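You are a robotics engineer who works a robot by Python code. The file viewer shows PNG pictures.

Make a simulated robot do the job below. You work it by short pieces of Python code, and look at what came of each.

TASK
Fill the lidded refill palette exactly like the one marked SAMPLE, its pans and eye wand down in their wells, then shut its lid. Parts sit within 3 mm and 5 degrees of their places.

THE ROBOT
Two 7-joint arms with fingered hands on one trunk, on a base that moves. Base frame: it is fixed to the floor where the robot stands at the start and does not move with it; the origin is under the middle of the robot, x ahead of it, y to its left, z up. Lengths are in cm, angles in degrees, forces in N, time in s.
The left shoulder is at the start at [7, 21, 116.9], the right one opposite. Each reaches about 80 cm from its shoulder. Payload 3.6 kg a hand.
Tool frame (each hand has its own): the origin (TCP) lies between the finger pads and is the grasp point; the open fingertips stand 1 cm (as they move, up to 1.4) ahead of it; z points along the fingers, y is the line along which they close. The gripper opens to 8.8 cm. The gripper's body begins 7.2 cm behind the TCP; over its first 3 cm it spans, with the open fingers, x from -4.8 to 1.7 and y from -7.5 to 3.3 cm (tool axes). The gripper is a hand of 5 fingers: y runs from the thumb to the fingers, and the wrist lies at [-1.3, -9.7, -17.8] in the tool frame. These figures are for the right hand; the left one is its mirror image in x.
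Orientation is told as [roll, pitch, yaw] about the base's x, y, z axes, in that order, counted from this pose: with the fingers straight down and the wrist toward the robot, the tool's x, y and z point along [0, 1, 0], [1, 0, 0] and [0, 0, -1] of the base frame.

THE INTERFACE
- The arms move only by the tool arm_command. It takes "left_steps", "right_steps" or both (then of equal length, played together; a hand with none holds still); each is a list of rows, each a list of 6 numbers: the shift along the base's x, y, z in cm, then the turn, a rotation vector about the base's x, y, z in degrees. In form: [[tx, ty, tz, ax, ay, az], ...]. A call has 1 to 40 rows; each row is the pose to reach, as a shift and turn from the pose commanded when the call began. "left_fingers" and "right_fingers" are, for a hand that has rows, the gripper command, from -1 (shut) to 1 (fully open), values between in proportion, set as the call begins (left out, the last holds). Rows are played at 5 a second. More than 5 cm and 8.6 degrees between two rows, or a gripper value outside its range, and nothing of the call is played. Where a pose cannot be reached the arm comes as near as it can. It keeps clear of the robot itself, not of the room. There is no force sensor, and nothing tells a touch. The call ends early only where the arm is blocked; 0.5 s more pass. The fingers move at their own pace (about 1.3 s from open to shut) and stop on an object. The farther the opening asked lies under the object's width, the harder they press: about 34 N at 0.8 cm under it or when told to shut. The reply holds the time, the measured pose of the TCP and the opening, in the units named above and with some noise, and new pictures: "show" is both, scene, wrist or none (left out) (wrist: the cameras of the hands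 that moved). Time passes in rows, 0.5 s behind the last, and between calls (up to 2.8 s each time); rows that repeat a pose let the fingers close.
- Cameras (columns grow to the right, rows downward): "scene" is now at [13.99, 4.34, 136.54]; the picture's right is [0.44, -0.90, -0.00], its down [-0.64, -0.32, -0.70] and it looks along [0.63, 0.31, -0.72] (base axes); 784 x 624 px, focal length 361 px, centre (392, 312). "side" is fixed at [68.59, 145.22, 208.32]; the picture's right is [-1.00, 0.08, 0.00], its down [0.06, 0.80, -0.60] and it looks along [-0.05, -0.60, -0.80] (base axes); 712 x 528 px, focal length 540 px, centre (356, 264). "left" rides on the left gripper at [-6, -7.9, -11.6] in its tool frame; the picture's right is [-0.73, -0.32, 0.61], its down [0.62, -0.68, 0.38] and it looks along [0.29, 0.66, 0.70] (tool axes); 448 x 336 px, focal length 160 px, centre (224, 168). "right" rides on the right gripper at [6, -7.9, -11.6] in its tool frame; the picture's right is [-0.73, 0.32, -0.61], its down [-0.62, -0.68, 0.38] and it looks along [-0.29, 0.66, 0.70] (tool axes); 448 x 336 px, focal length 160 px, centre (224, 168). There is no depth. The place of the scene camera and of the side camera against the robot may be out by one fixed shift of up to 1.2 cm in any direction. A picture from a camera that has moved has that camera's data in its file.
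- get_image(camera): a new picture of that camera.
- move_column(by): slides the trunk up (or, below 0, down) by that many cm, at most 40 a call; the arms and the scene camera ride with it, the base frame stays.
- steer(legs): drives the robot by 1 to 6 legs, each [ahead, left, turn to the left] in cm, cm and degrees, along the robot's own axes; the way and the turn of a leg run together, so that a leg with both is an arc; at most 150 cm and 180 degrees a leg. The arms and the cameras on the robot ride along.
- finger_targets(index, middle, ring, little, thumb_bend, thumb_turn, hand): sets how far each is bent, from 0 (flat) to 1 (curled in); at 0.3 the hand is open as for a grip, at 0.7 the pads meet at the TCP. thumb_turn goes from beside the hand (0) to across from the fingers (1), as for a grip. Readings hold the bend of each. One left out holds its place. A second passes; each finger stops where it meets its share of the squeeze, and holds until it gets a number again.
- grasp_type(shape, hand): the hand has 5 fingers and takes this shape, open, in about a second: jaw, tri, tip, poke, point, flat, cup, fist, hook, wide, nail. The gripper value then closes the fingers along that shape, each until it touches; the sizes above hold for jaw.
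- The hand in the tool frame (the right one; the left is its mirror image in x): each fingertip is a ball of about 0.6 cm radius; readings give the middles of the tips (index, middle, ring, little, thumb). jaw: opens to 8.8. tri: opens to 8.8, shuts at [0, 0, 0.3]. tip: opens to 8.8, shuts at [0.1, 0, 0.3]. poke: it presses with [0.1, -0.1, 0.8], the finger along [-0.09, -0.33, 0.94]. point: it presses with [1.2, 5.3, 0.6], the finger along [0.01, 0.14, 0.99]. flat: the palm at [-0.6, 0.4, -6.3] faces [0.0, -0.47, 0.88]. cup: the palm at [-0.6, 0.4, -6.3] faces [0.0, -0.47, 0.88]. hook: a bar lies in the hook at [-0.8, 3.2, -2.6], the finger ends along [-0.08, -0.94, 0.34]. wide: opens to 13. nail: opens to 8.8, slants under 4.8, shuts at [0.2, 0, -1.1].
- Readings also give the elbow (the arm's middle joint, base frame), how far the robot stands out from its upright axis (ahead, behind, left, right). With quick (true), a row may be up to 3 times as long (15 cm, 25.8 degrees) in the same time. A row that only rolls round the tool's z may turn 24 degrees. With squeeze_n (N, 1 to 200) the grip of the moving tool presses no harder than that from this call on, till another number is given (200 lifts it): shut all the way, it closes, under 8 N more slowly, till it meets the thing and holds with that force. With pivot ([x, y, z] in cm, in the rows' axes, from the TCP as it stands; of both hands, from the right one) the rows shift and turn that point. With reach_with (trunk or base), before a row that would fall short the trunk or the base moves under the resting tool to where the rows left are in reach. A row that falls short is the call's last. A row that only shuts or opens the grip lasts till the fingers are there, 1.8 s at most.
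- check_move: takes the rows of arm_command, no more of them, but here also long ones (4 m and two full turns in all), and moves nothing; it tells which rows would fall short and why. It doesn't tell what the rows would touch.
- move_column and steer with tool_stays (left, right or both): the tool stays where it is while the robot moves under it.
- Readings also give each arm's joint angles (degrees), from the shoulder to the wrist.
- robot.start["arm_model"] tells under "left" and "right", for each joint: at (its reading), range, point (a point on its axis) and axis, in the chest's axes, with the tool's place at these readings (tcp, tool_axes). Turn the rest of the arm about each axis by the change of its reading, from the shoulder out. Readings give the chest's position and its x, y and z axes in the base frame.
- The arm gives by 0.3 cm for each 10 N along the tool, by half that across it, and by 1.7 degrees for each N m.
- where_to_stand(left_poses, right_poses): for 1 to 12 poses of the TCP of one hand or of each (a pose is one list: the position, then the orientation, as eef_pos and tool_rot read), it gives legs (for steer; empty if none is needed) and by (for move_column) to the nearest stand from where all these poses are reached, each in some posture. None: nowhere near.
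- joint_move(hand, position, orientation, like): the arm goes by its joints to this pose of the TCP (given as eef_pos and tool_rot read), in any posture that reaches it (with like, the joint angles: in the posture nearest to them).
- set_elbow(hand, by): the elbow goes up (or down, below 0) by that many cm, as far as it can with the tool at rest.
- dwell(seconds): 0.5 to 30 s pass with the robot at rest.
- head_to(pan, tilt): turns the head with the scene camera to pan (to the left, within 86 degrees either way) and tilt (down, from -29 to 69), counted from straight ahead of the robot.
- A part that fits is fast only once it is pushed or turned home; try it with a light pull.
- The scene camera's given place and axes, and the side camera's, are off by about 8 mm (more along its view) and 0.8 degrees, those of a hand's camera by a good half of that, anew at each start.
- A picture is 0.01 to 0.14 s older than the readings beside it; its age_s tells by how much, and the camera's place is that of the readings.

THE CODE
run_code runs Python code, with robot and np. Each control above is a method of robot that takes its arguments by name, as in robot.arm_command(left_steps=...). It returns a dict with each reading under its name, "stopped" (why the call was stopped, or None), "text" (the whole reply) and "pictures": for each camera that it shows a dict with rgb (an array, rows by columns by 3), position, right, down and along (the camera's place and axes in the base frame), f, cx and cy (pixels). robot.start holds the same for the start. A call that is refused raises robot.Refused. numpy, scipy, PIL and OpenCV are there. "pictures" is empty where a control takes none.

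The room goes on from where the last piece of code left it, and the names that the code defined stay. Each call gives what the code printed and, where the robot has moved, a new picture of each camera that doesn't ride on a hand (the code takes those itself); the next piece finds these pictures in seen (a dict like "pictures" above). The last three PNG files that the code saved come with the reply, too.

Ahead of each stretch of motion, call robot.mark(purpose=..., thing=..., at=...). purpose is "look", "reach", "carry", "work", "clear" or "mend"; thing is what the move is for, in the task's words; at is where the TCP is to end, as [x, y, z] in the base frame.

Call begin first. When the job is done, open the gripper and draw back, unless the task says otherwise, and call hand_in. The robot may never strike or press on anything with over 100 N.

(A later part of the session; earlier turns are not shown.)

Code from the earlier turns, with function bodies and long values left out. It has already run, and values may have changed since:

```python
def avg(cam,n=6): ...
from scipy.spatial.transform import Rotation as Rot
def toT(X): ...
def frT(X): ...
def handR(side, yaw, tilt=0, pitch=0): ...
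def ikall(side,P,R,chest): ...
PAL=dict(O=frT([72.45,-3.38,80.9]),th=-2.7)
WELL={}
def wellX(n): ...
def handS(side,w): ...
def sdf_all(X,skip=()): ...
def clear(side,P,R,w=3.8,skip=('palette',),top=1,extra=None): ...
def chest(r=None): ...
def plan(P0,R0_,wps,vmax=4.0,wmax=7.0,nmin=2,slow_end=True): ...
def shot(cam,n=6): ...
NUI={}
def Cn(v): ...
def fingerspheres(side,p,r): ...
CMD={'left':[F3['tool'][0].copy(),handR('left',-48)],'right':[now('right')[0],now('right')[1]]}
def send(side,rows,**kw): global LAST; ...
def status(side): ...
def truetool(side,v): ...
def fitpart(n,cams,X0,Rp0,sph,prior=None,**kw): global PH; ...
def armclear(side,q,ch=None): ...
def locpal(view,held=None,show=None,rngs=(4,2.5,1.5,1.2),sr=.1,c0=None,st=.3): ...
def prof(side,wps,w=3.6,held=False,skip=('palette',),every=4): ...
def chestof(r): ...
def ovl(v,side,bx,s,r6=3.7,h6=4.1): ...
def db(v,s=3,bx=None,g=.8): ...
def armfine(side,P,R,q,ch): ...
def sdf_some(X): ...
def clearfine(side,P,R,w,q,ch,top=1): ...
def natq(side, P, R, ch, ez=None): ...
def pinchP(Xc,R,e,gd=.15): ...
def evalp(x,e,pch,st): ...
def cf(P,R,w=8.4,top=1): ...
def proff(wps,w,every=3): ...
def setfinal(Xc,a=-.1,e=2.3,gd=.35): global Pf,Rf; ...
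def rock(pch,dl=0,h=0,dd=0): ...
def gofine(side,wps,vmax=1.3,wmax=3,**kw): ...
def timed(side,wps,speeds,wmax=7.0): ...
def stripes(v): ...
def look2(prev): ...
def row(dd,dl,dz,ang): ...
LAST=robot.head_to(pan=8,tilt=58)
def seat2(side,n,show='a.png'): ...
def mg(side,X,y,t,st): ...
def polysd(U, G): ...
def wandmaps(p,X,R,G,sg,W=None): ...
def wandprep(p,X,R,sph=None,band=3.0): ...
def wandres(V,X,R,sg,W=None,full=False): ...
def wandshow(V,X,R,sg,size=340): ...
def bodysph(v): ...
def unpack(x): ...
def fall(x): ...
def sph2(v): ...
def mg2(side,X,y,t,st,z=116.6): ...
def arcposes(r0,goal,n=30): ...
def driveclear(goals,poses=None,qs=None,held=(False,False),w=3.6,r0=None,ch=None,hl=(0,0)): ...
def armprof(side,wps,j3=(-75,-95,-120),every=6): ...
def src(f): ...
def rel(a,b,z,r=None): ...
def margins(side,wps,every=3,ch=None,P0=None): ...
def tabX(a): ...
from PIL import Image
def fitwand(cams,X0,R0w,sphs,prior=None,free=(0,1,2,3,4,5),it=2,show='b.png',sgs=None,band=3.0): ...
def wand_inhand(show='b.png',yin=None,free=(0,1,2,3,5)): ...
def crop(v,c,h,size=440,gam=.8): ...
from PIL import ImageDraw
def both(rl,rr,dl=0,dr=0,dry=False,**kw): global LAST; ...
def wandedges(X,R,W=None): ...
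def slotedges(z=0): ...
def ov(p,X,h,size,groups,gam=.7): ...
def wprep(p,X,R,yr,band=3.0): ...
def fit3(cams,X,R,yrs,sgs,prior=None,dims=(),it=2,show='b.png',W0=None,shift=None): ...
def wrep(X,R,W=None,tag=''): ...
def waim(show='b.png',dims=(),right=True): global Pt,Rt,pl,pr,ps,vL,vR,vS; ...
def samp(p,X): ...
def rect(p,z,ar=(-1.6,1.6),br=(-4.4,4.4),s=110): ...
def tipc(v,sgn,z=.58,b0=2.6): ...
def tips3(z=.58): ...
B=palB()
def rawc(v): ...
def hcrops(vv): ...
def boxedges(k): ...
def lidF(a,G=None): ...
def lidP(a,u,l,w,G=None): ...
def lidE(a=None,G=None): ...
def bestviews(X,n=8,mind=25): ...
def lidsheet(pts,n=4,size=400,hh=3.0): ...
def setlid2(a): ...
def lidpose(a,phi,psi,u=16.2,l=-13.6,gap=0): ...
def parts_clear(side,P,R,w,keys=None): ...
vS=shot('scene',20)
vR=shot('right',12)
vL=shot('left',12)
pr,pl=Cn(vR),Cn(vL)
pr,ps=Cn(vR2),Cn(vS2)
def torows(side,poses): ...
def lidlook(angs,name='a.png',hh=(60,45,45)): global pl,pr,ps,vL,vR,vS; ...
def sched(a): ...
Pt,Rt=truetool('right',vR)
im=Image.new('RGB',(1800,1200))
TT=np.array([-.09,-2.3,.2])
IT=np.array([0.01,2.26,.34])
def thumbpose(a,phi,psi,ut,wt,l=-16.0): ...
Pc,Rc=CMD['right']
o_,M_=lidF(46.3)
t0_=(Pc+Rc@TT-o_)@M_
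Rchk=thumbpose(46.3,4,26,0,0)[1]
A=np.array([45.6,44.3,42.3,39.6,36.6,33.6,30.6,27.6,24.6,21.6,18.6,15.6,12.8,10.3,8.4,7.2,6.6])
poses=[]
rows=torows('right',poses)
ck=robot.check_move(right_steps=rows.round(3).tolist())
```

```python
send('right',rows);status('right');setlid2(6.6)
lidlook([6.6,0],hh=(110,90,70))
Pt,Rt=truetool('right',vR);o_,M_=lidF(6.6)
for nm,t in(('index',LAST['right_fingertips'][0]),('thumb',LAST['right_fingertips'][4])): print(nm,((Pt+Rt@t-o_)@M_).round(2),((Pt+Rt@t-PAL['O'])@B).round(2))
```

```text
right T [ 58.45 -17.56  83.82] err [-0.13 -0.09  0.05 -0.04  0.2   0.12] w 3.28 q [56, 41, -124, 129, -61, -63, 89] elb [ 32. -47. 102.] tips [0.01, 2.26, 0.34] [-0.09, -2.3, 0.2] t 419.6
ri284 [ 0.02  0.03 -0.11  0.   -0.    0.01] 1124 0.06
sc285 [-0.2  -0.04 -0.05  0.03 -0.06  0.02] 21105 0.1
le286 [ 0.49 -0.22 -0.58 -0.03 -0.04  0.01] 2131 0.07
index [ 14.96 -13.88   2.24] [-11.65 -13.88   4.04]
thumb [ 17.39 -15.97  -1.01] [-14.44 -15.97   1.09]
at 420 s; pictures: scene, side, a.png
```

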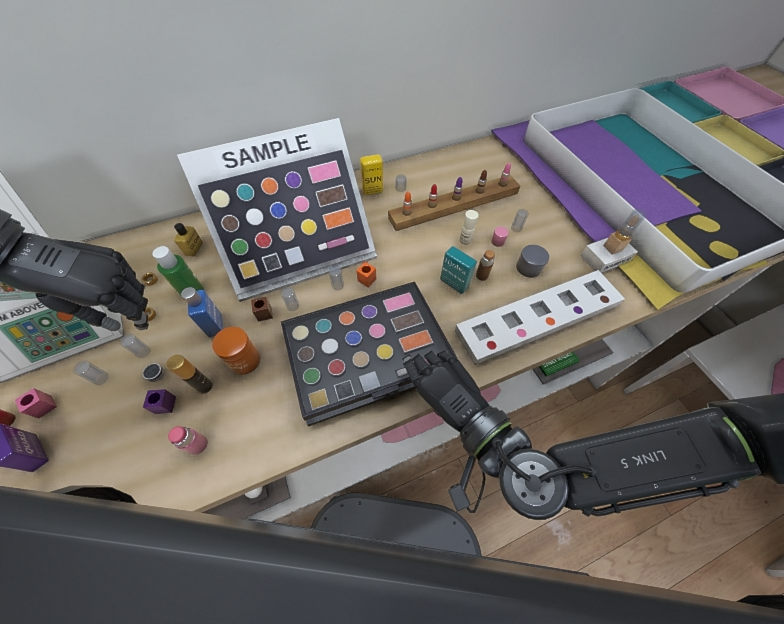

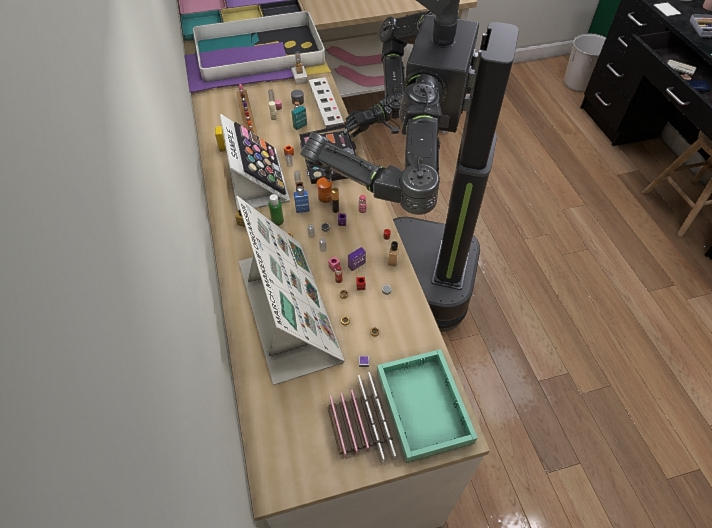

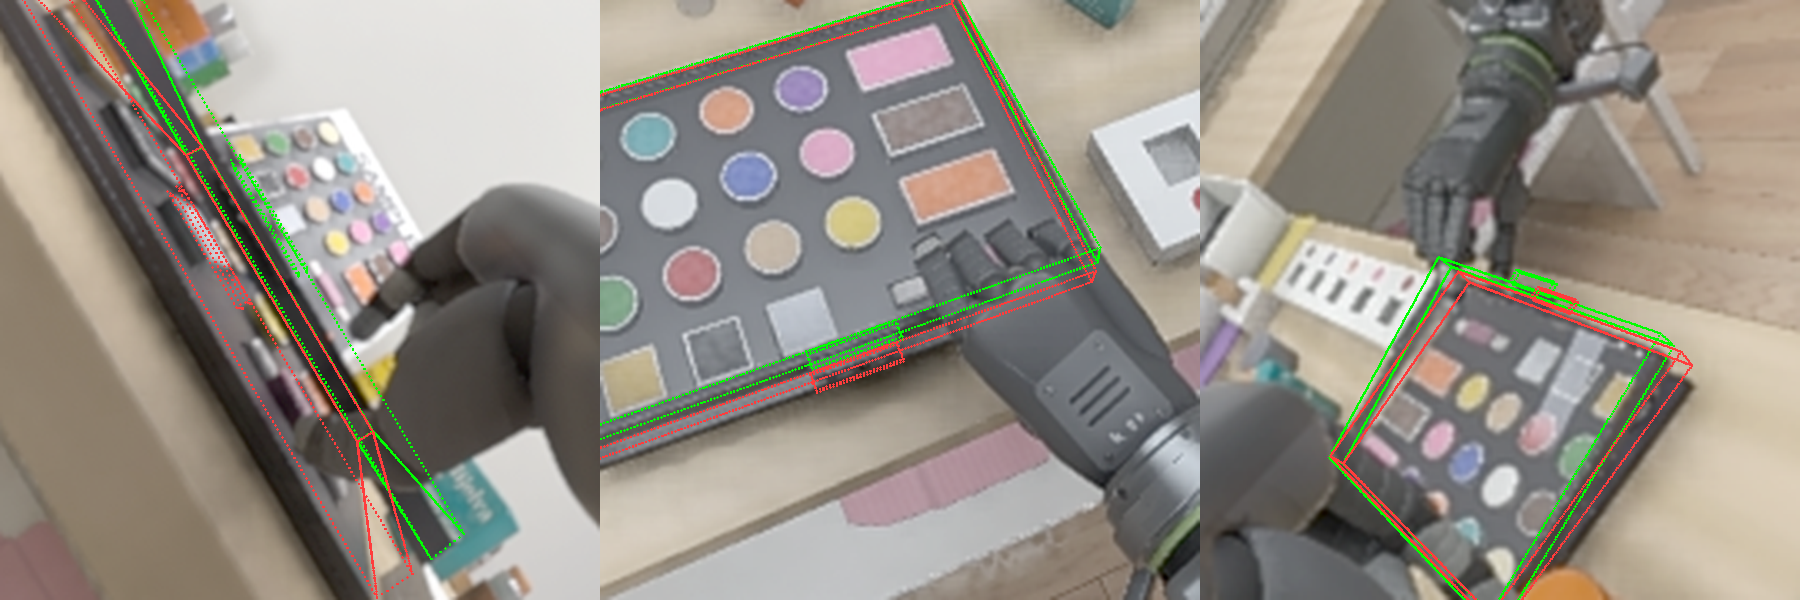

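```python
Pc,Rc=CMD['right'];th0=(Pc+Rc@TT-PAL['O'])@B;print(th0.round(2))
def Rp(phi,psi): return Rot.from_rotvec(-np.radians(phi)*B[:,1]).as_matrix()@handR('right',psi)
Rf=Rp(19,26);Pf=PAL['O']+B@[-12.75,-13.8,2.35]-Rf@IT;th1=(Pf+Rf@TT-PAL['O'])@B;print(th1.round(2))
poses=[]
for sd,sp,sz in[(.08,.0,.1),(.18,.02,.2),(.3,.08,.25),(.45,.22,.3),(.62,.42,.4),(.78,.63,.55),(.9,.82,.75),(.97,.95,.92),(1,1,1)]:
    R_=Rp(48.7+(19-48.7)*sp,23+3*sp);t_=th0+(th1-th0)*[sd,sd,sz];poses.append((PAL['O']+B@t_-R_@TT,R_))
for P_,R_ in poses:
    best=None
    for a in np.arange(7,-.1,-.5):
        setlid2(a);pc=parts_clear('right',P_,R_,3.3);S,nm=handS('right',3.3);D=sdf_all(S[:,:3]@R_.T+P_,());k=np.array(nm)=='thumb'
        if (D['lidT'][k]-S[k,3]).min()<.1: break
        best=a
    setlid2(best if best is not None else 7);pc=parts_clear('right',P_,R_,3.3);print(best,toT(P_).round(1),((P_+R_@TT-PAL['O'])@B).round(2),{k_:pc[k_] for k_ in('index','thumb','curled')})
setlid2(0)
rows=torows('right',poses);ck=robot.check_move(right_steps=rows.round(3).tolist());print(ck['text'][:300]);assert ck['text'].startswith('every row')
```

```text
[-14.35 -15.85   1.09]
[-16.53 -16.09   1.2 ]
6.0 [ 58.4 -17.5  83.8] [-14.52 -15.87   1.11] {'index': (0.42, 'lidglass'), 'thumb': (0.16, 'lidT'), 'curled': (0.78, 'lidT')}
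5.0 [ 58.2 -17.5  83.8] [-14.74 -15.89   1.12] {'index': (0.65, 'lidglass'), 'thumb': (0.11, 'lidT'), 'curled': (1.1, 'lidT')}
4.5 [ 58.  -17.5  83.7] [-15.   -15.92   1.12] {'index': (0.67, 'lidglass'), 'thumb': (0.18, 'lidT'), 'curled': (1.28, 'lidT')}
0.0 [ 57.8 -17.5  83.6] [-15.33 -15.96   1.13] {'index': (1.63, 'lidglass'), 'thumb': (0.29, 'lidT'), 'curled': (2.54, 'lidT')}
0.0 [ 57.5 -17.5  83.5] [-15.7  -16.     1.14] {'index': (1.29, 'lidglass'), 'thumb': (0.68, 'lidT'), 'curled': (2.47, 'lidT')}
0.0 [ 57.3 -17.5  83.3] [-16.05 -16.04   1.15] {'index': (0.91, 'lidglass'), 'thumb': (1.04, 'palette'), 'curled': (2.36, 'lidT')}
0.0 [ 57.2 -17.5  83.2] [-16.31 -16.07   1.17] {'index': (0.57, 'lidglass'), 'thumb': (1.29, 'palette'), 'curled': (2.23, 'lidT')}
0.0 [ 57.1 -17.5  83.1] [-16.46 -16.08   1.19] {'index': (0.33, 'lidglass'), 'thumb': (1.44, 'palette'), 'curled': (2.13, 'lidT')}
0.0 [ 57.  -17.5  83. ] [-16.53 -16.09   1.2 ] {'index': (0.23, 'lidglass'), 'thumb': (1.5, 'palette'), 'curled': (2.08, 'lidT')}
every row is in reach
right fingertips at the last pose, as now bent (base frame): [[61.1, -4.7, 83.4], [58.3, -7.1, 86.9], [58.6, -8.3, 87.7], [59.0, -9.2, 88.3], [57.7, -7.4, 82.2]]
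at 420 s; pictures: scene, side
```

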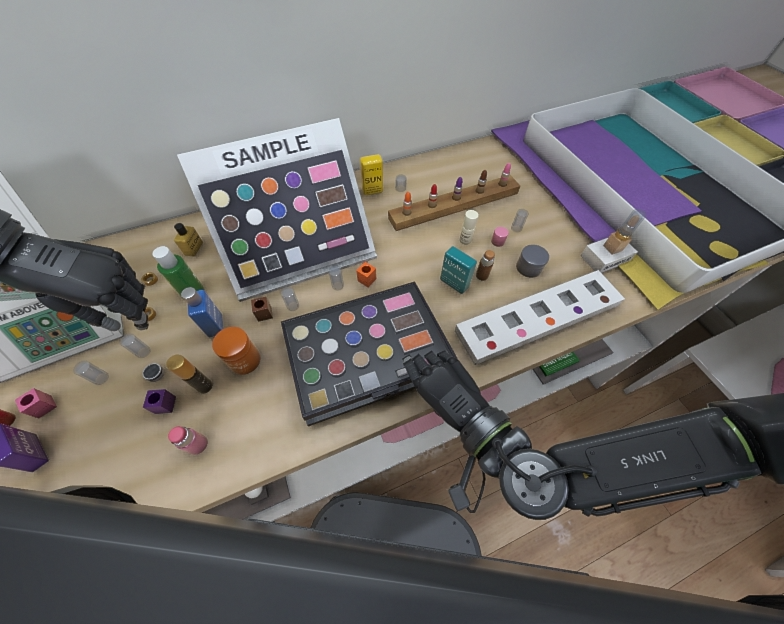

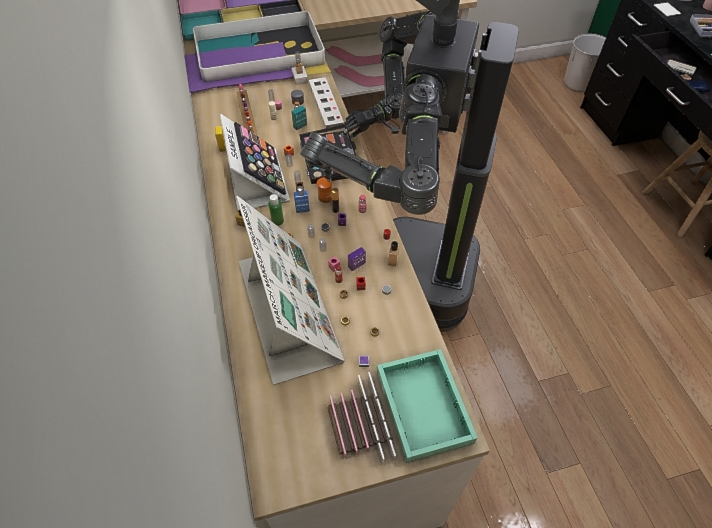

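```python
send('right',rows);status('right')
def look2(angs,name='a.png'):
    global vR,vS,vL,pr,ps,pl
    vR=shot('right',12);vS=shot('scene',12);vL=shot('left',12)
    NUI[vS]=NUI['sc276'].copy();NUI[vL]=NUI['le275'].copy()
    try: p_,c,ne,e=locpal(vR,None);NUI[vR]=c;print(c.round(2),ne,e)
    except Exception as ex: NUI[vR]=np.zeros(6)
    pr,ps,pl=Cn(vR),Cn(vS),Cn(vL);cols=[(0,255,0),(255,60,60)]
    im=Image.new('RGB',(1800,1200))
    for j in(0,1):
        for i,(p_,X,h) in enumerate([(pr,lidP(0,17,-11,.3),70),(ps,lidP(0,15,-4,.3),48),(pl,lidP(0,15,0,.3),34)]):
            im.paste(ov(p_,X,h,600,[(lidE(a),c) for a,c in zip(angs,cols)] if j else [],gam=.5)[0],(600*i,600*j))
    im.save(name)
look2([0])
Pt,Rt=truetool('right',vR)
for nm,t in(('index',LAST['right_fingertips'][0]),('thumb',LAST['right_fingertips'][4])): print(nm,((Pt+Rt@t-PAL['O'])@B).round(2))
```

```text
right T [ 56.96 -17.58  82.81] err [-0.06 -0.07 -0.23  0.1   0.13  0.21] w 3.28 q [72, 40, -122, 137, -10, -55, 74] elb [ 35. -49. 107.] tips [0.01, 2.26, 0.34] [-0.09, -2.3, 0.2] t 422.1
[ 0.1  -0.05 -0.02 -0.01 -0.01  0.01] 2079 0.05447449947202122
index [-12.74 -13.88   2.09]
thumb [-16.51 -16.18   0.95]
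at 422 s; pictures: scene, side, a.png
```

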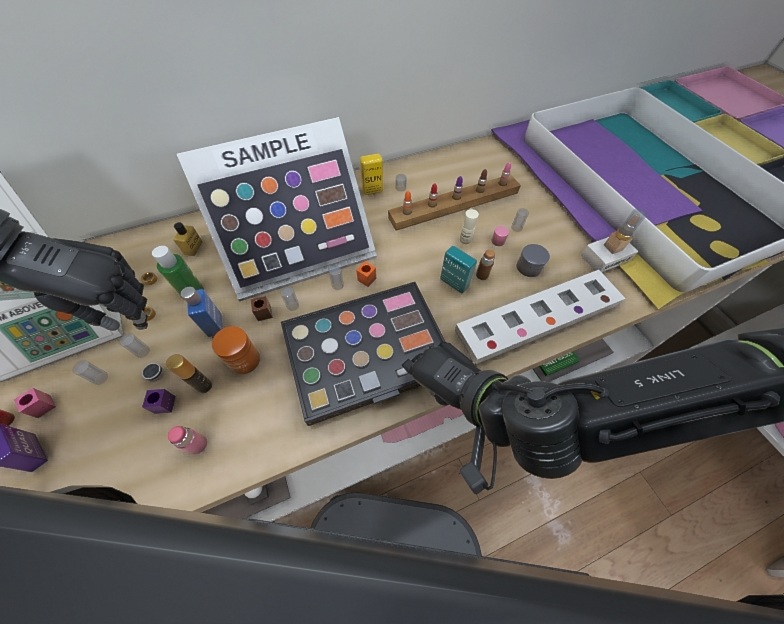

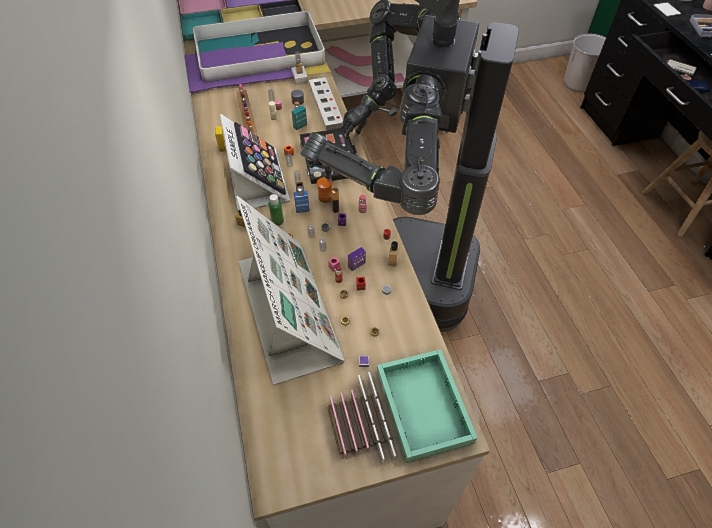

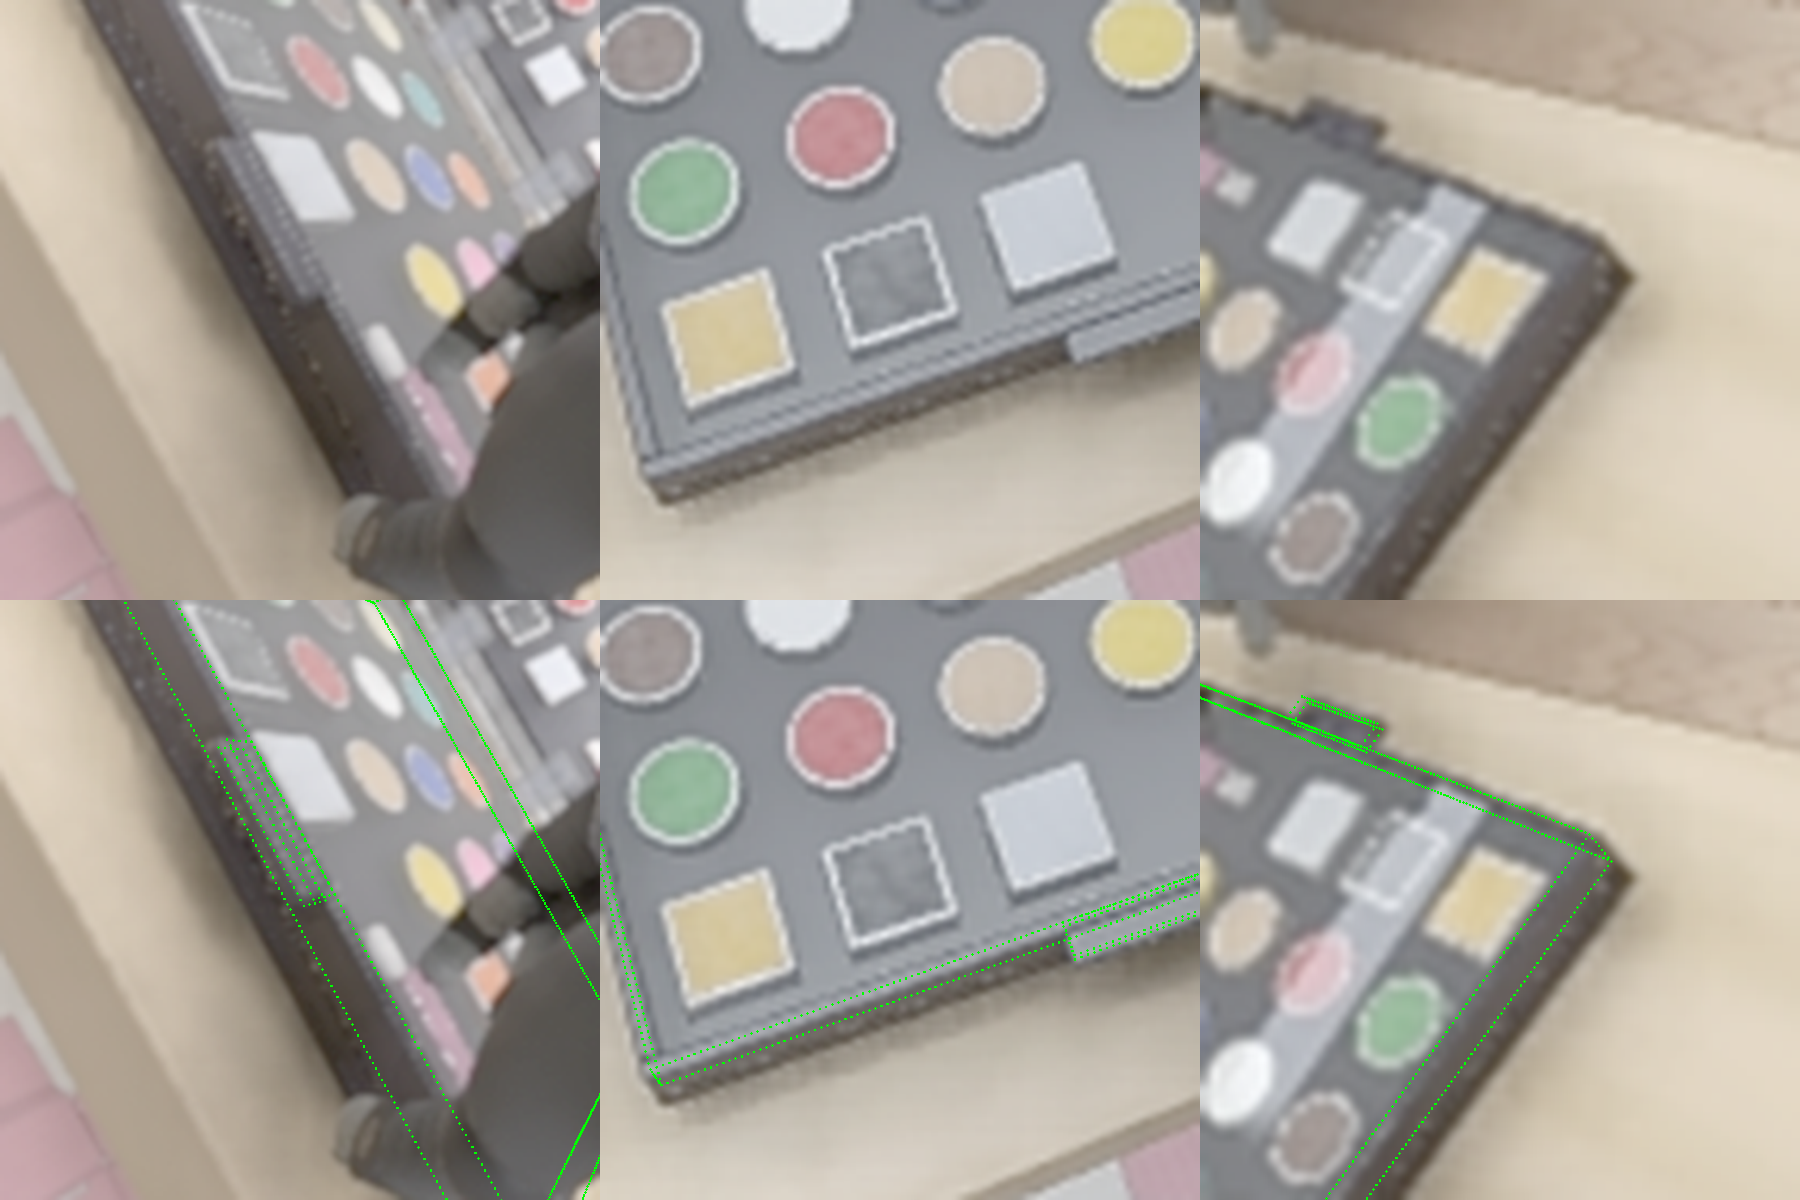

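```python
v_before=vR
send('right',[[0,0,z,0,0,0] for z in(-.18,-.32,-.32)]);status('right')
look2([0],'b.png')
Pt,Rt=truetool('right',vR)
for nm,t in(('index',LAST['right_fingertips'][0]),('thumb',LAST['right_fingertips'][4])): print(nm,((Pt+Rt@t-PAL['O'])@B).round(2))
def front(v,d=-14.45,lr=(2.6,-14),zr=(2.2,-1.2),s=100):
    p=Cn(v);l=np.arange(lr[0],lr[1],-1/s);z=np.arange(zr[0],zr[1],-1/s);Z,L_=np.meshgrid(z,l,indexing='ij')
    I=samp(p,PAL['O']+np.stack([Z*0+d,L_,Z],-1)@B.T);im=Image.fromarray((255*(np.clip(I*1.6,0,255)/255)**.6).astype(np.uint8));dr=ImageDraw.Draw(im)
    for zz in(0,1.3,-.9):
        for x in range(0,im.size[0],40): y=(zr[0]-zz)*s;dr.ellipse([x-1,y-1,x+1,y+1],fill=(0,255,0))
    return im
ims=[front(v_before),front(vR)];im=Image.new('RGB',(ims[0].size[0],2*ims[0].size[1]))
for i,m in enumerate(ims): im.paste(m,(0,i*m.size[1]))
im.save('a.png')
```

```text
right T [ 56.82 -17.67  82.76] err [-0.2  -0.15  0.04  0.02  0.11  0.21] w 3.28 q [71, 40, -122, 137, -11, -55, 74] elb [ 35. -49. 107.] tips [0.01, 2.26, 0.34] [-0.09, -2.3, 0.2] t 422.9
[ 0.03 -0.03 -0.    0.03 -0.01 -0.03] 1075 0.06302863591626626
index [-12.94 -13.97   2.01]
thumb [-16.71 -16.27   0.86]
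at 423 s; pictures: scene, side, b.png, a.png
```

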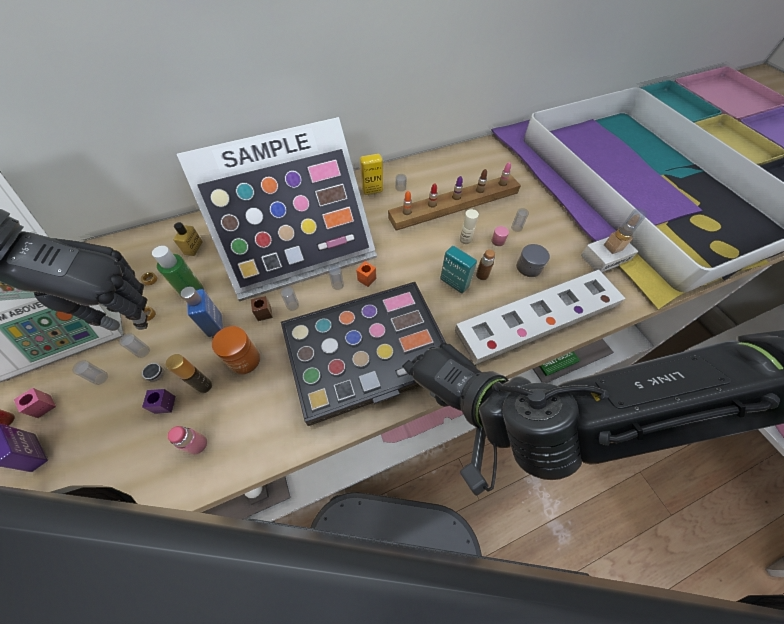

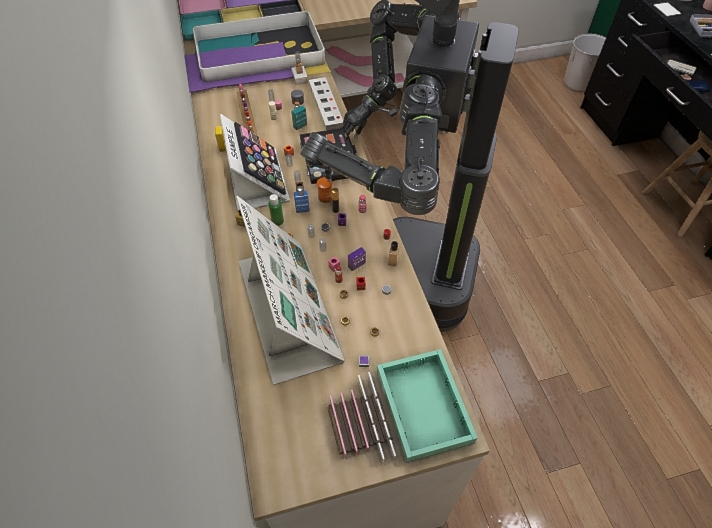

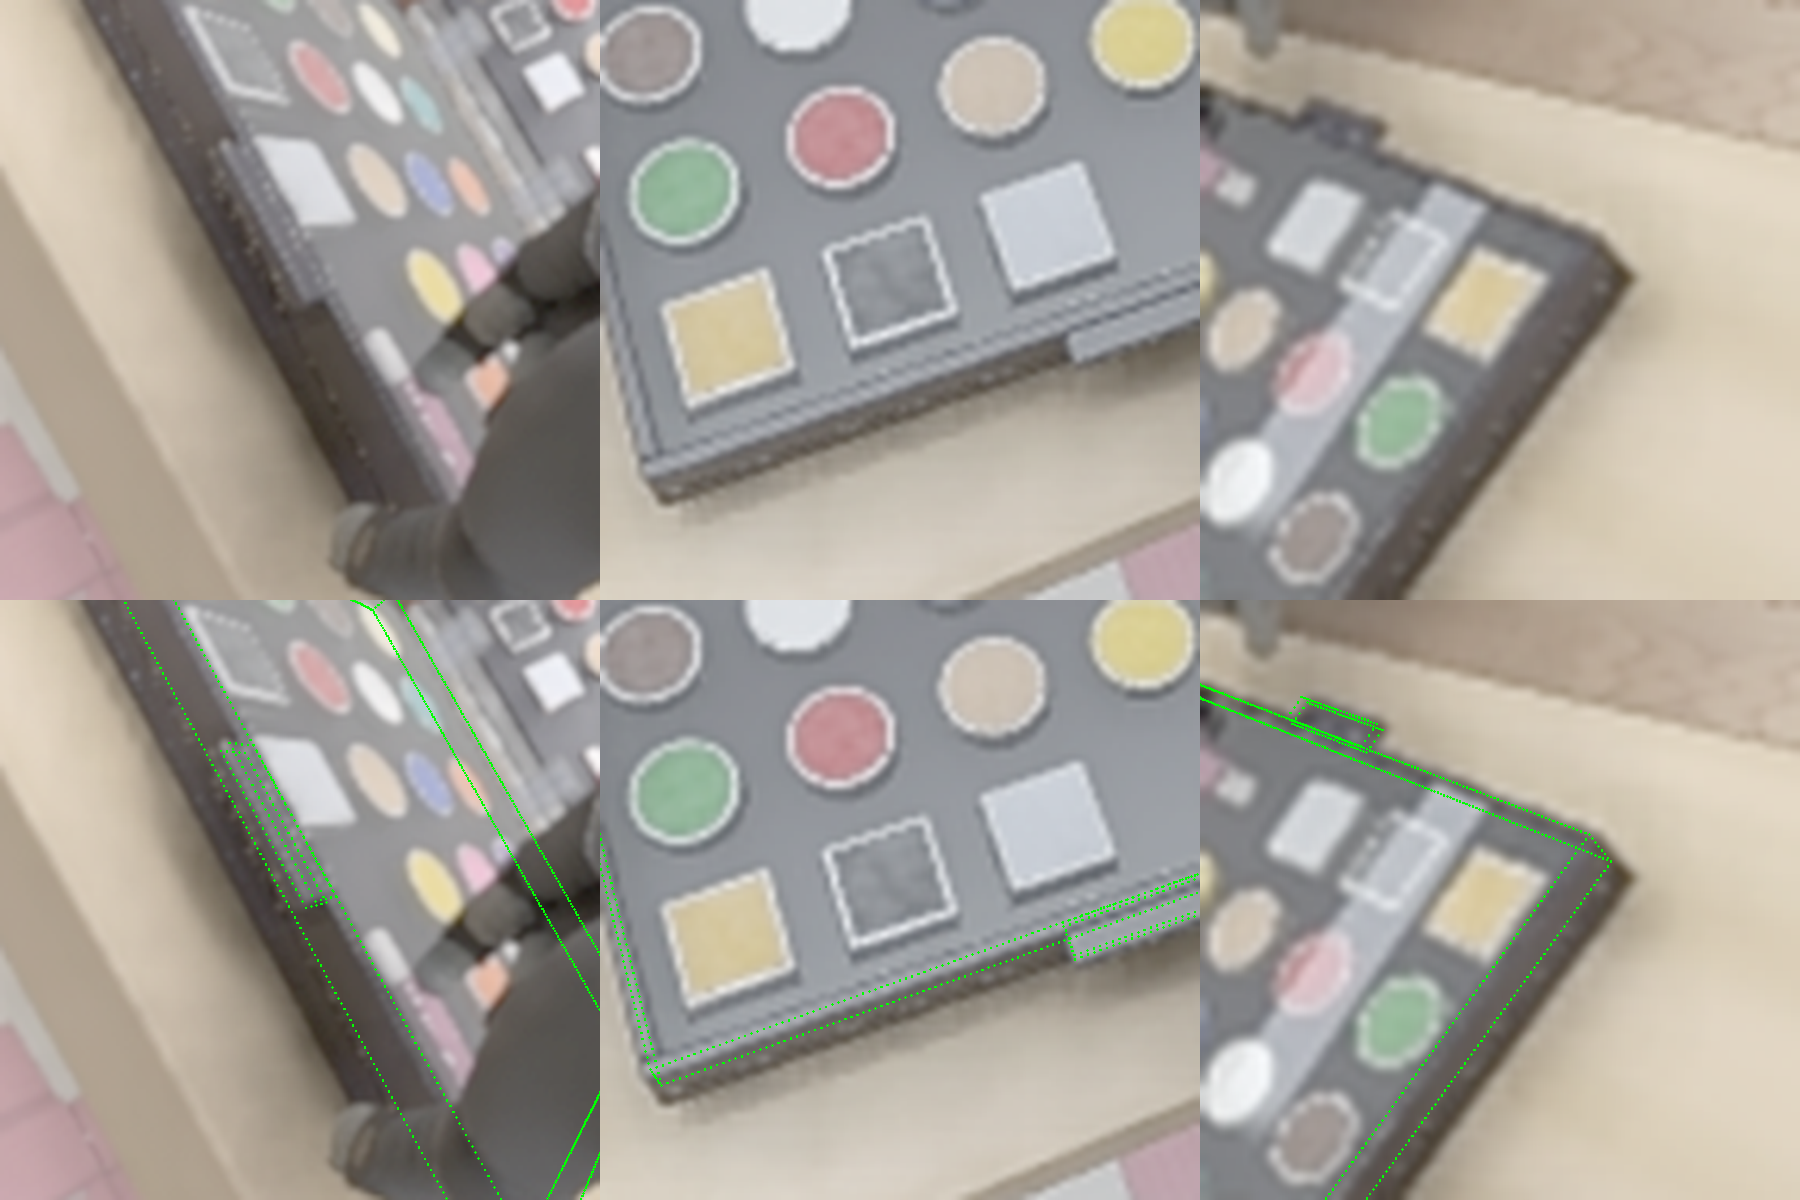

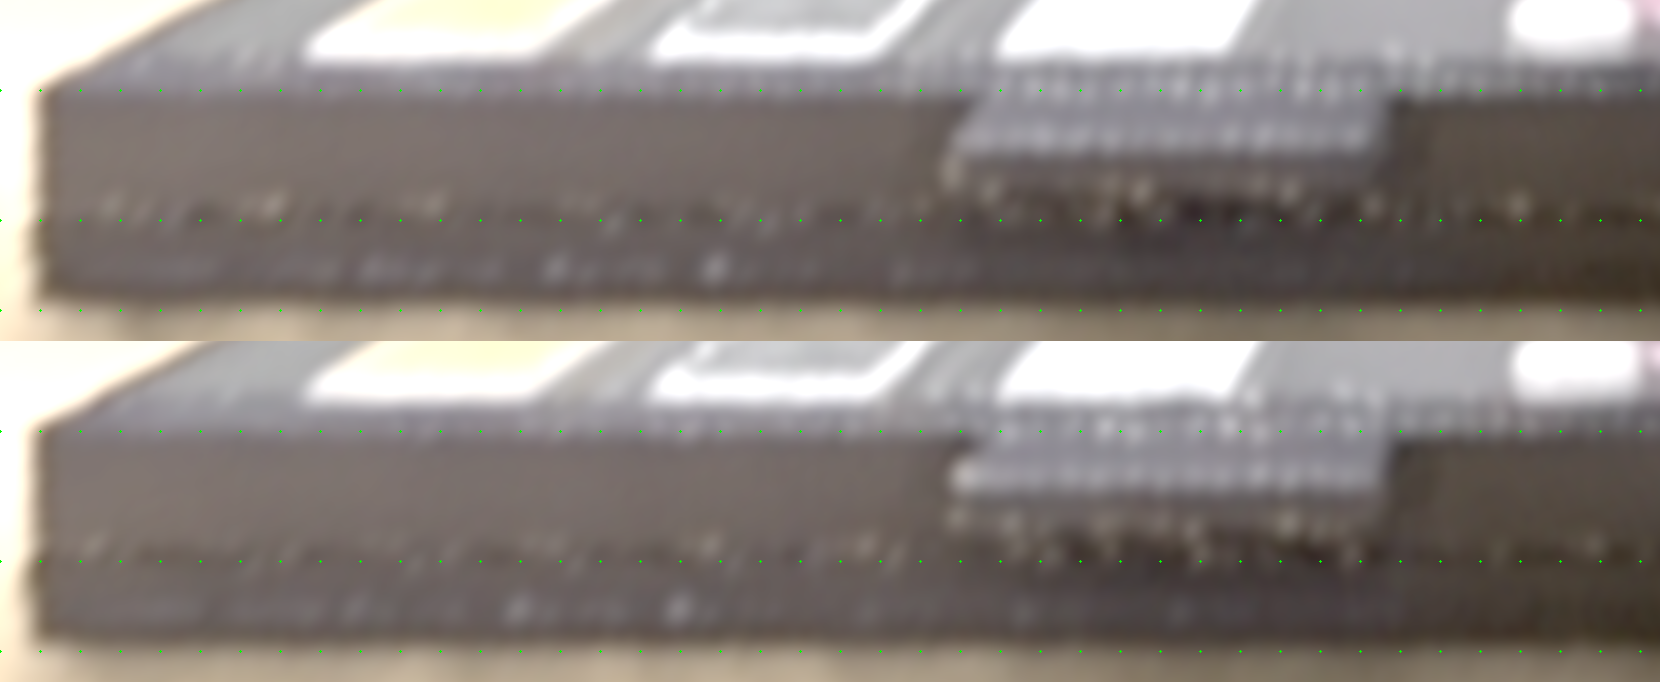

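```python
Pc,Rc=CMD['right']
wr=[(Pc+frT([.3,-.3,2.5]),Rp(16,29)),(frT([59.5,-25,90]),Rp(4,47)),(frT([60,-38,96]),handR('right',62))]
prof('right',wr,8.8);armprof('right',wr,every=5);print(margins('right',wr))
rr=plan(*CMD['right'],wr)[0];print(rr[:4].round(2))
print(clear('left',*CMD['left'],8.8,top=2))
ck=robot.check_move(right_steps=rr.round(3).tolist());print(ck['text'][:200])
if ck['text'].startswith('every row'):
    robot.mark(purpose='clear',thing='palette lid',at=wr[-1][0].round(1).tolist())
    both(np.zeros((1,6)),rr,left_fingers=1,right_fingers=1)
    vS=shot('scene',20);NUI[vS]=NUI['sc276'].copy();ps=Cn(vS)
    im=Image.new('RGB',(1600,800));im.paste(ov(ps,PAL['O']+B@[-6,-9.4,0],96,800,[],gam=.8)[0],(0,0));im.paste(crop(vS,np.array([283,215]),96,800),(800,0));im.save('a.png')
```

```text
0.9:lidglas/ind 2.8:lidglas/ind 3.8:lidglas/ind 4.1:lidR/thu 4.9:lidR/thu 5.6:tray/thu 6.5:tray/thu 7.5:tray/thu 8.5:tray/thu 9.1:tealbox/ind 9.1:tealbox/ind 9.2:tealbox/ind 9.9:tealbox/ind
arm 15.5:lidR 16.9:lidR 17.8:lidR 18.7:tray 19.9:tray 20.9:tray 21.8:tealbox 22.8:tray 23.9:tray 25.0:tray 25.9:tray
[7, 5, 5, 6, 7, 8, 10, 13, 15, 17, 20, 22, 25, 27, 25, 24, 20, 19]
[[ 0.13 -0.1   0.89 -0.48  1.02  1.06]
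 [ 0.7  -0.89  2.88 -1.79  3.85  4.53]
 [ 1.74 -2.8   4.35 -3.28  7.18  9.75]
 [ 2.79 -4.75  5.77 -4.77 10.5  15.01]]
[(7.69, 'mascara', 'index'), (9.78, 'jar', 'index')]
every row is in reach
right fingertips at the last pose, as now bent (base frame): [[67.0, -23.4, 95.7], [67.1, -26.1, 100.0], [68.2, -26.7, 100.7], [69.1, -27.1, 101.2], [65.7, -27.7, 95.8]]
10 rows; hands apart [30, 30, 31, 32, 34, 37, 40, 43, 45, 46] every row is in reach
left fingertips at the last pose, as now bent (base frame): [[67.5, 26.3, 96.7], [68.5, 28.0, 101.1], [69.9, 28.0, 101.8], [70.8, 27.9, 102.3], [68.0, 29.2, 96.9]]
right fingertips at the last pose, as now bent (base frame): [[67.0, -23.4, 95.7], [67.1, -26.1, 100.0], [68.2, -2
left T [71.89 13.76 97.23] err [-0.11 -0.25  0.23 -0.01 -0.22  0.09] w 8.28 q [97, 108, -99, 128, 120, -72, -66] elb [ 56.  43. 115.] tips [0.03, 4.93, 0.26] [-0.02, -4.99, 0.12] t 426.3
right T [ 60.03 -38.1   96.1 ] err [ 0.03 -0.1   0.1   0.35  0.14  0.01] w 7.77 q [79, 58, -81, 104, 113, -67, -53] elb [ 27. -52. 114.] tips [0.0, 4.57, 0.34] [-0.06, -5.05, 0.14] t 426.3
at 433 s; pictures: scene, side, a.png
```

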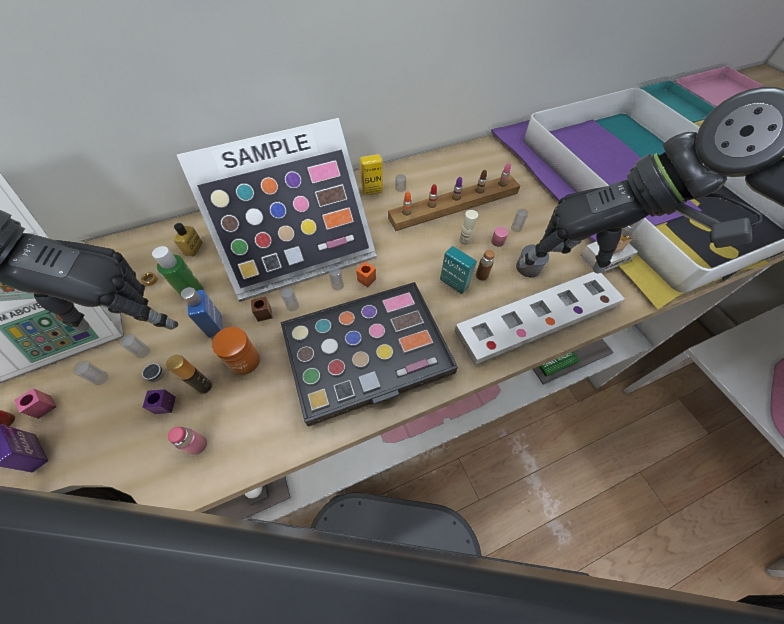

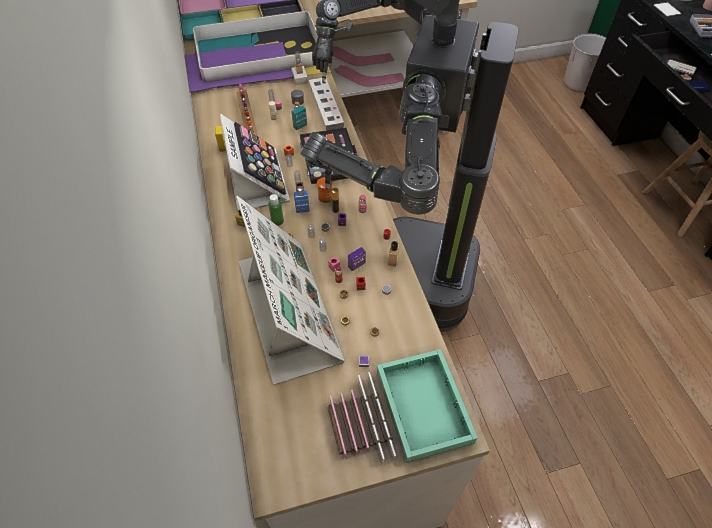

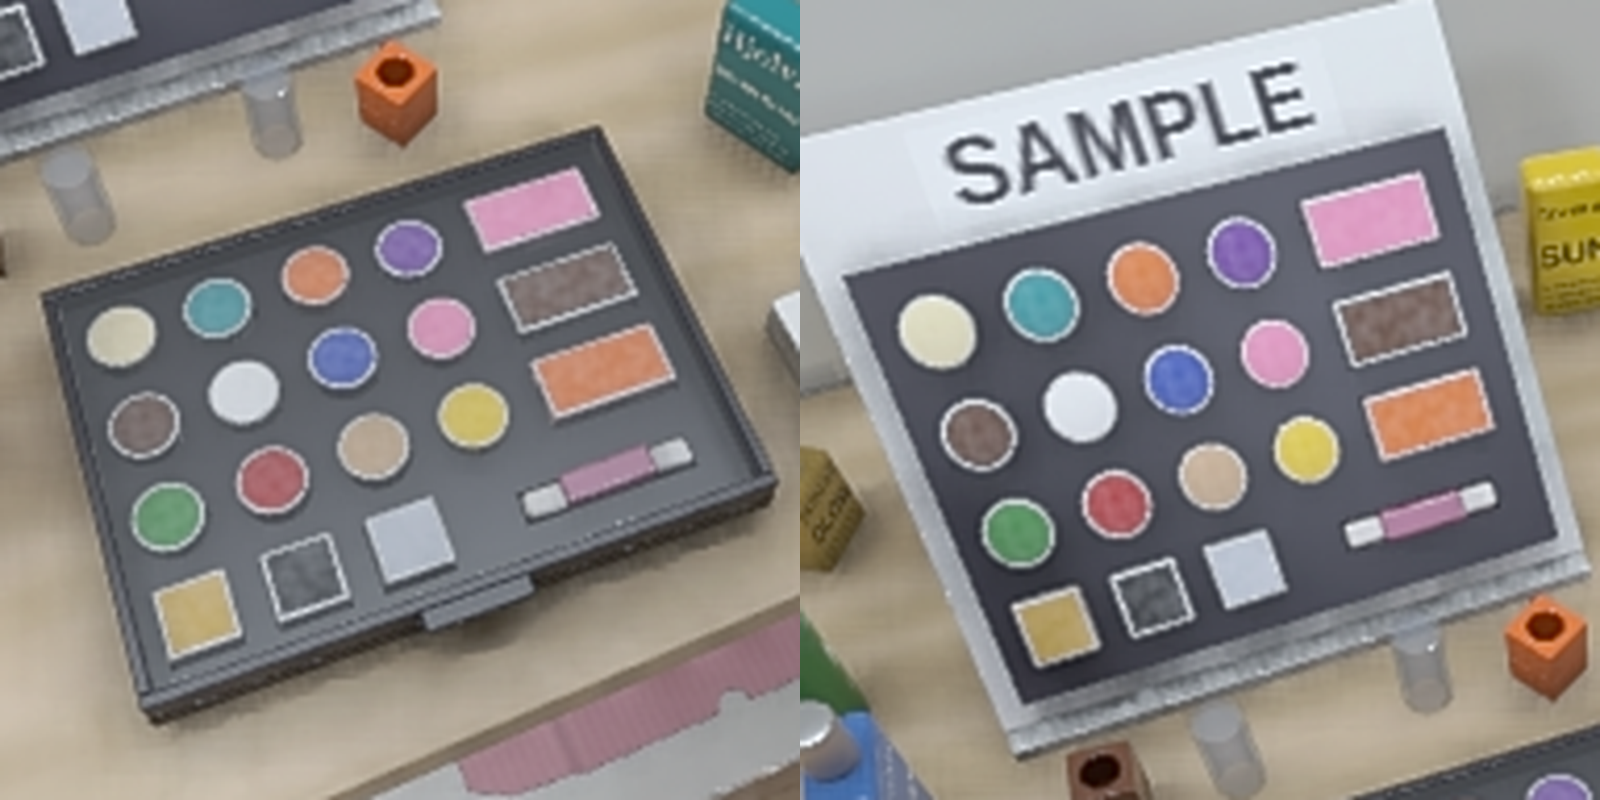

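```python
vS=shot('scene',20);p_,c,ne,e=locpal(vS,None,rngs=(2.5,1.5,1.2));NUI[vS]=c;ps=Cn(vS);p0=Cn('sc276');sp=fingerspheres('left',pl,LAST);mx=0
for k in WELL:
    if k=='wand': continue
    X=wellX(k)+[0,0,.84];pri=lambda Y:[(Y[2]-X[2])/.003]
    a_=fitpart(k,[p0],X,B,sp,show=None,bottom=False,tiltsd=.5,prior=pri);b_=fitpart(k,[ps],X,B,sp,show=None,bottom=False,tiltsd=.5,prior=pri)
    print(f'{k:8s}',((b_['X']-wellX(k))@B)[:2].round(2),'moved',np.linalg.norm(b_['X']-a_['X']).round(2))
for s in(1,-1): tipc(vS,s,.42)
a0=robot.start['pictures']['side']['rgb'];a1=avg('side',4)['rgb']
im=Image.new('RGB',(1500,1320))
for i,a in enumerate((a0,a1)): im.paste(Image.fromarray(np.clip(a,0,255).astype(np.uint8)).crop((190,50,490,490)).resize((750,1100),Image.LANCZOS),(750*i,0))
im.crop((0,0,1500,1100)).save('a.png')
vR=shot('right',12);p_,c,ne,e=locpal(vR,None);NUI[vR]=c
ov(Cn(vR),lidP(0,10,-17,.5),55,800,[(lidE(0),(0,255,0))],gam=.55)[0].save('b.png')
```

```text
cream    [ 0.03 -0.06] moved 0.01
teal     [-0.05  0.06] moved 0.0
orange   [ 0.06 -0.05] moved 0.01
purple   [-0.02 -0.03] moved 0.0
brown    [-0.09 -0.01] moved 0.02
white    [0.01 0.04] moved 0.01
blue     [0.07 0.03] moved 0.0
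pink     [-0.03 -0.05] moved 0.01
green    [-0.02  0.01] moved 0.03
red      [0.05 0.01] moved 0.02
tan      [0.04 0.06] moved 0.01
yellow   [-0.06  0.05] moved 0.01
gold     [ 0.04 -0.07] moved 0.02
charsq   [ 0.03 -0.05] moved 0.01
silver   [ 0.05 -0.06] moved 0.02
rpink    [ 0.01 -0.01] moved 0.03
rbrown   [0.01 0.  ] moved 0.02
rorange  [0.05 0.07] moved 0.01
sc294 centroid -0.088 2.506 width 0.86 len 1.37 slopes [-0.38  0.18]
sc294 centroid -0.007 -2.583 width 0.88 len 1.33 slopes [-0.38  0.28]
at 448 s; pictures: a.png, b.png
```

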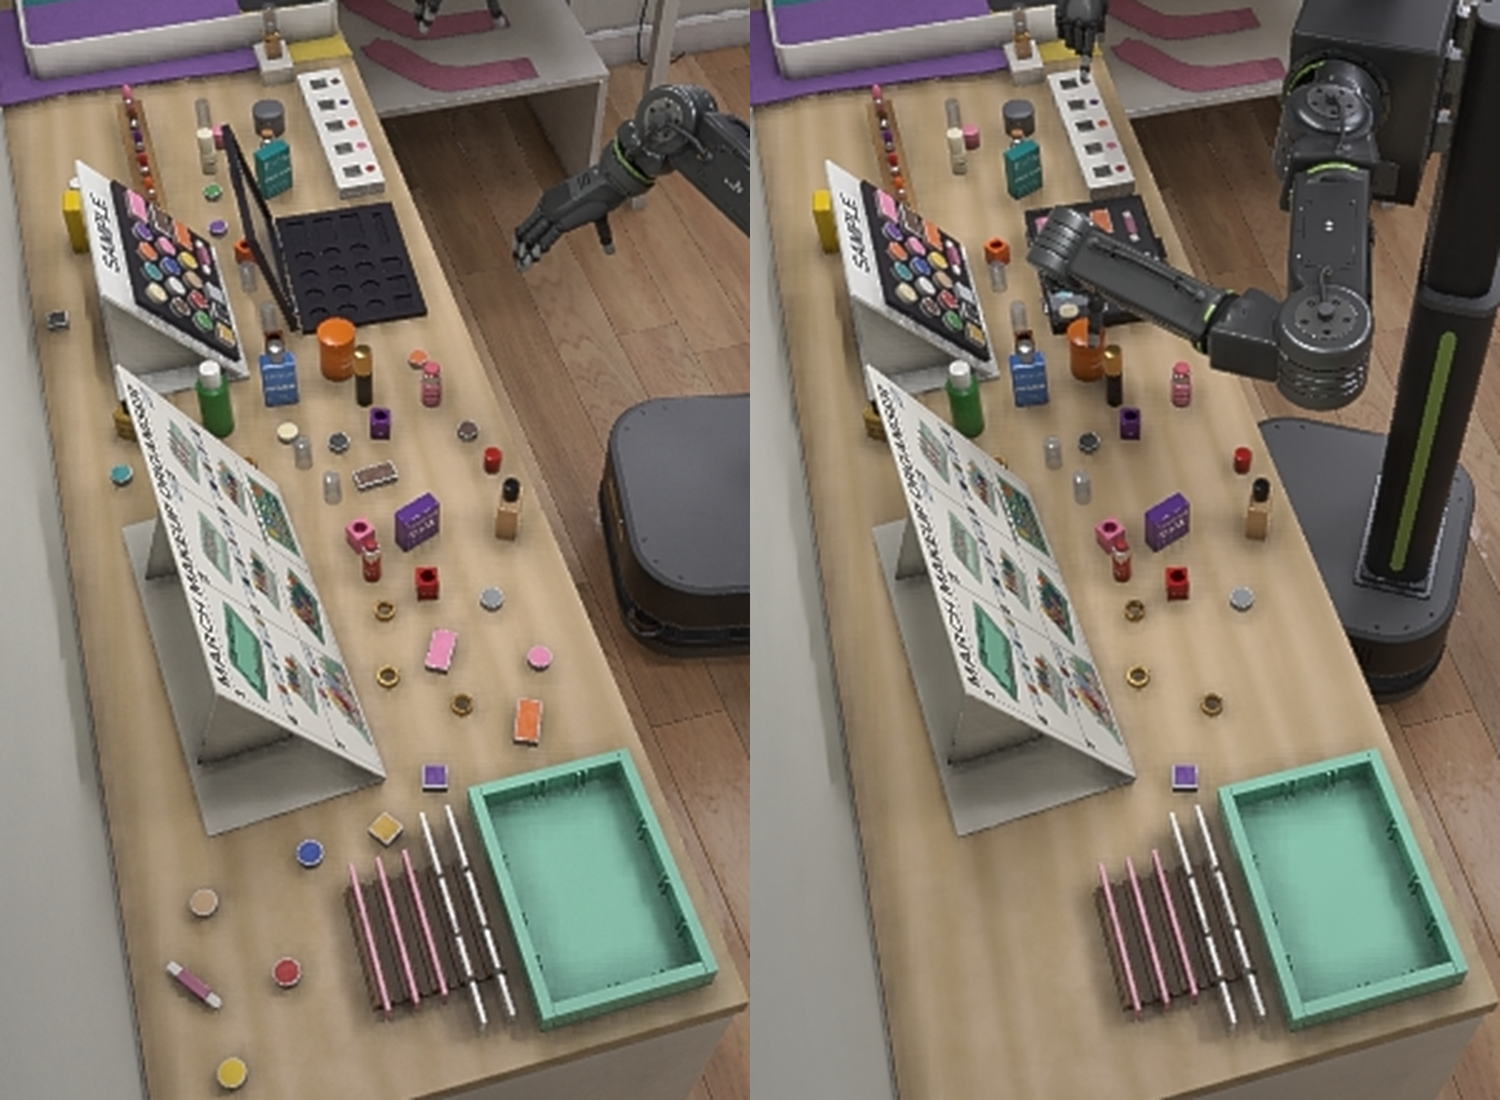

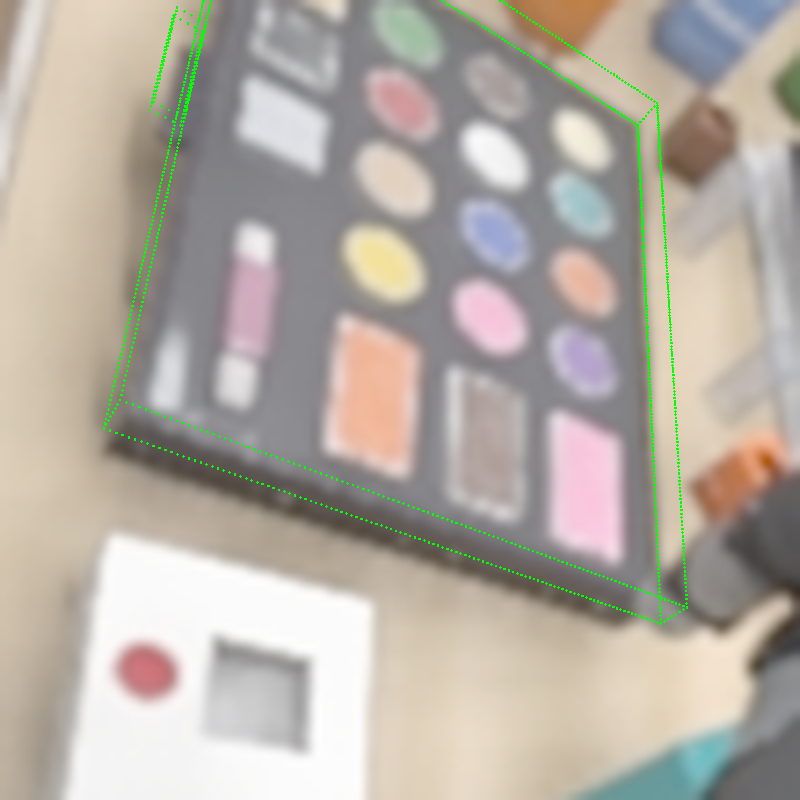

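Request:
hand_in()

```text
Handed in.
```

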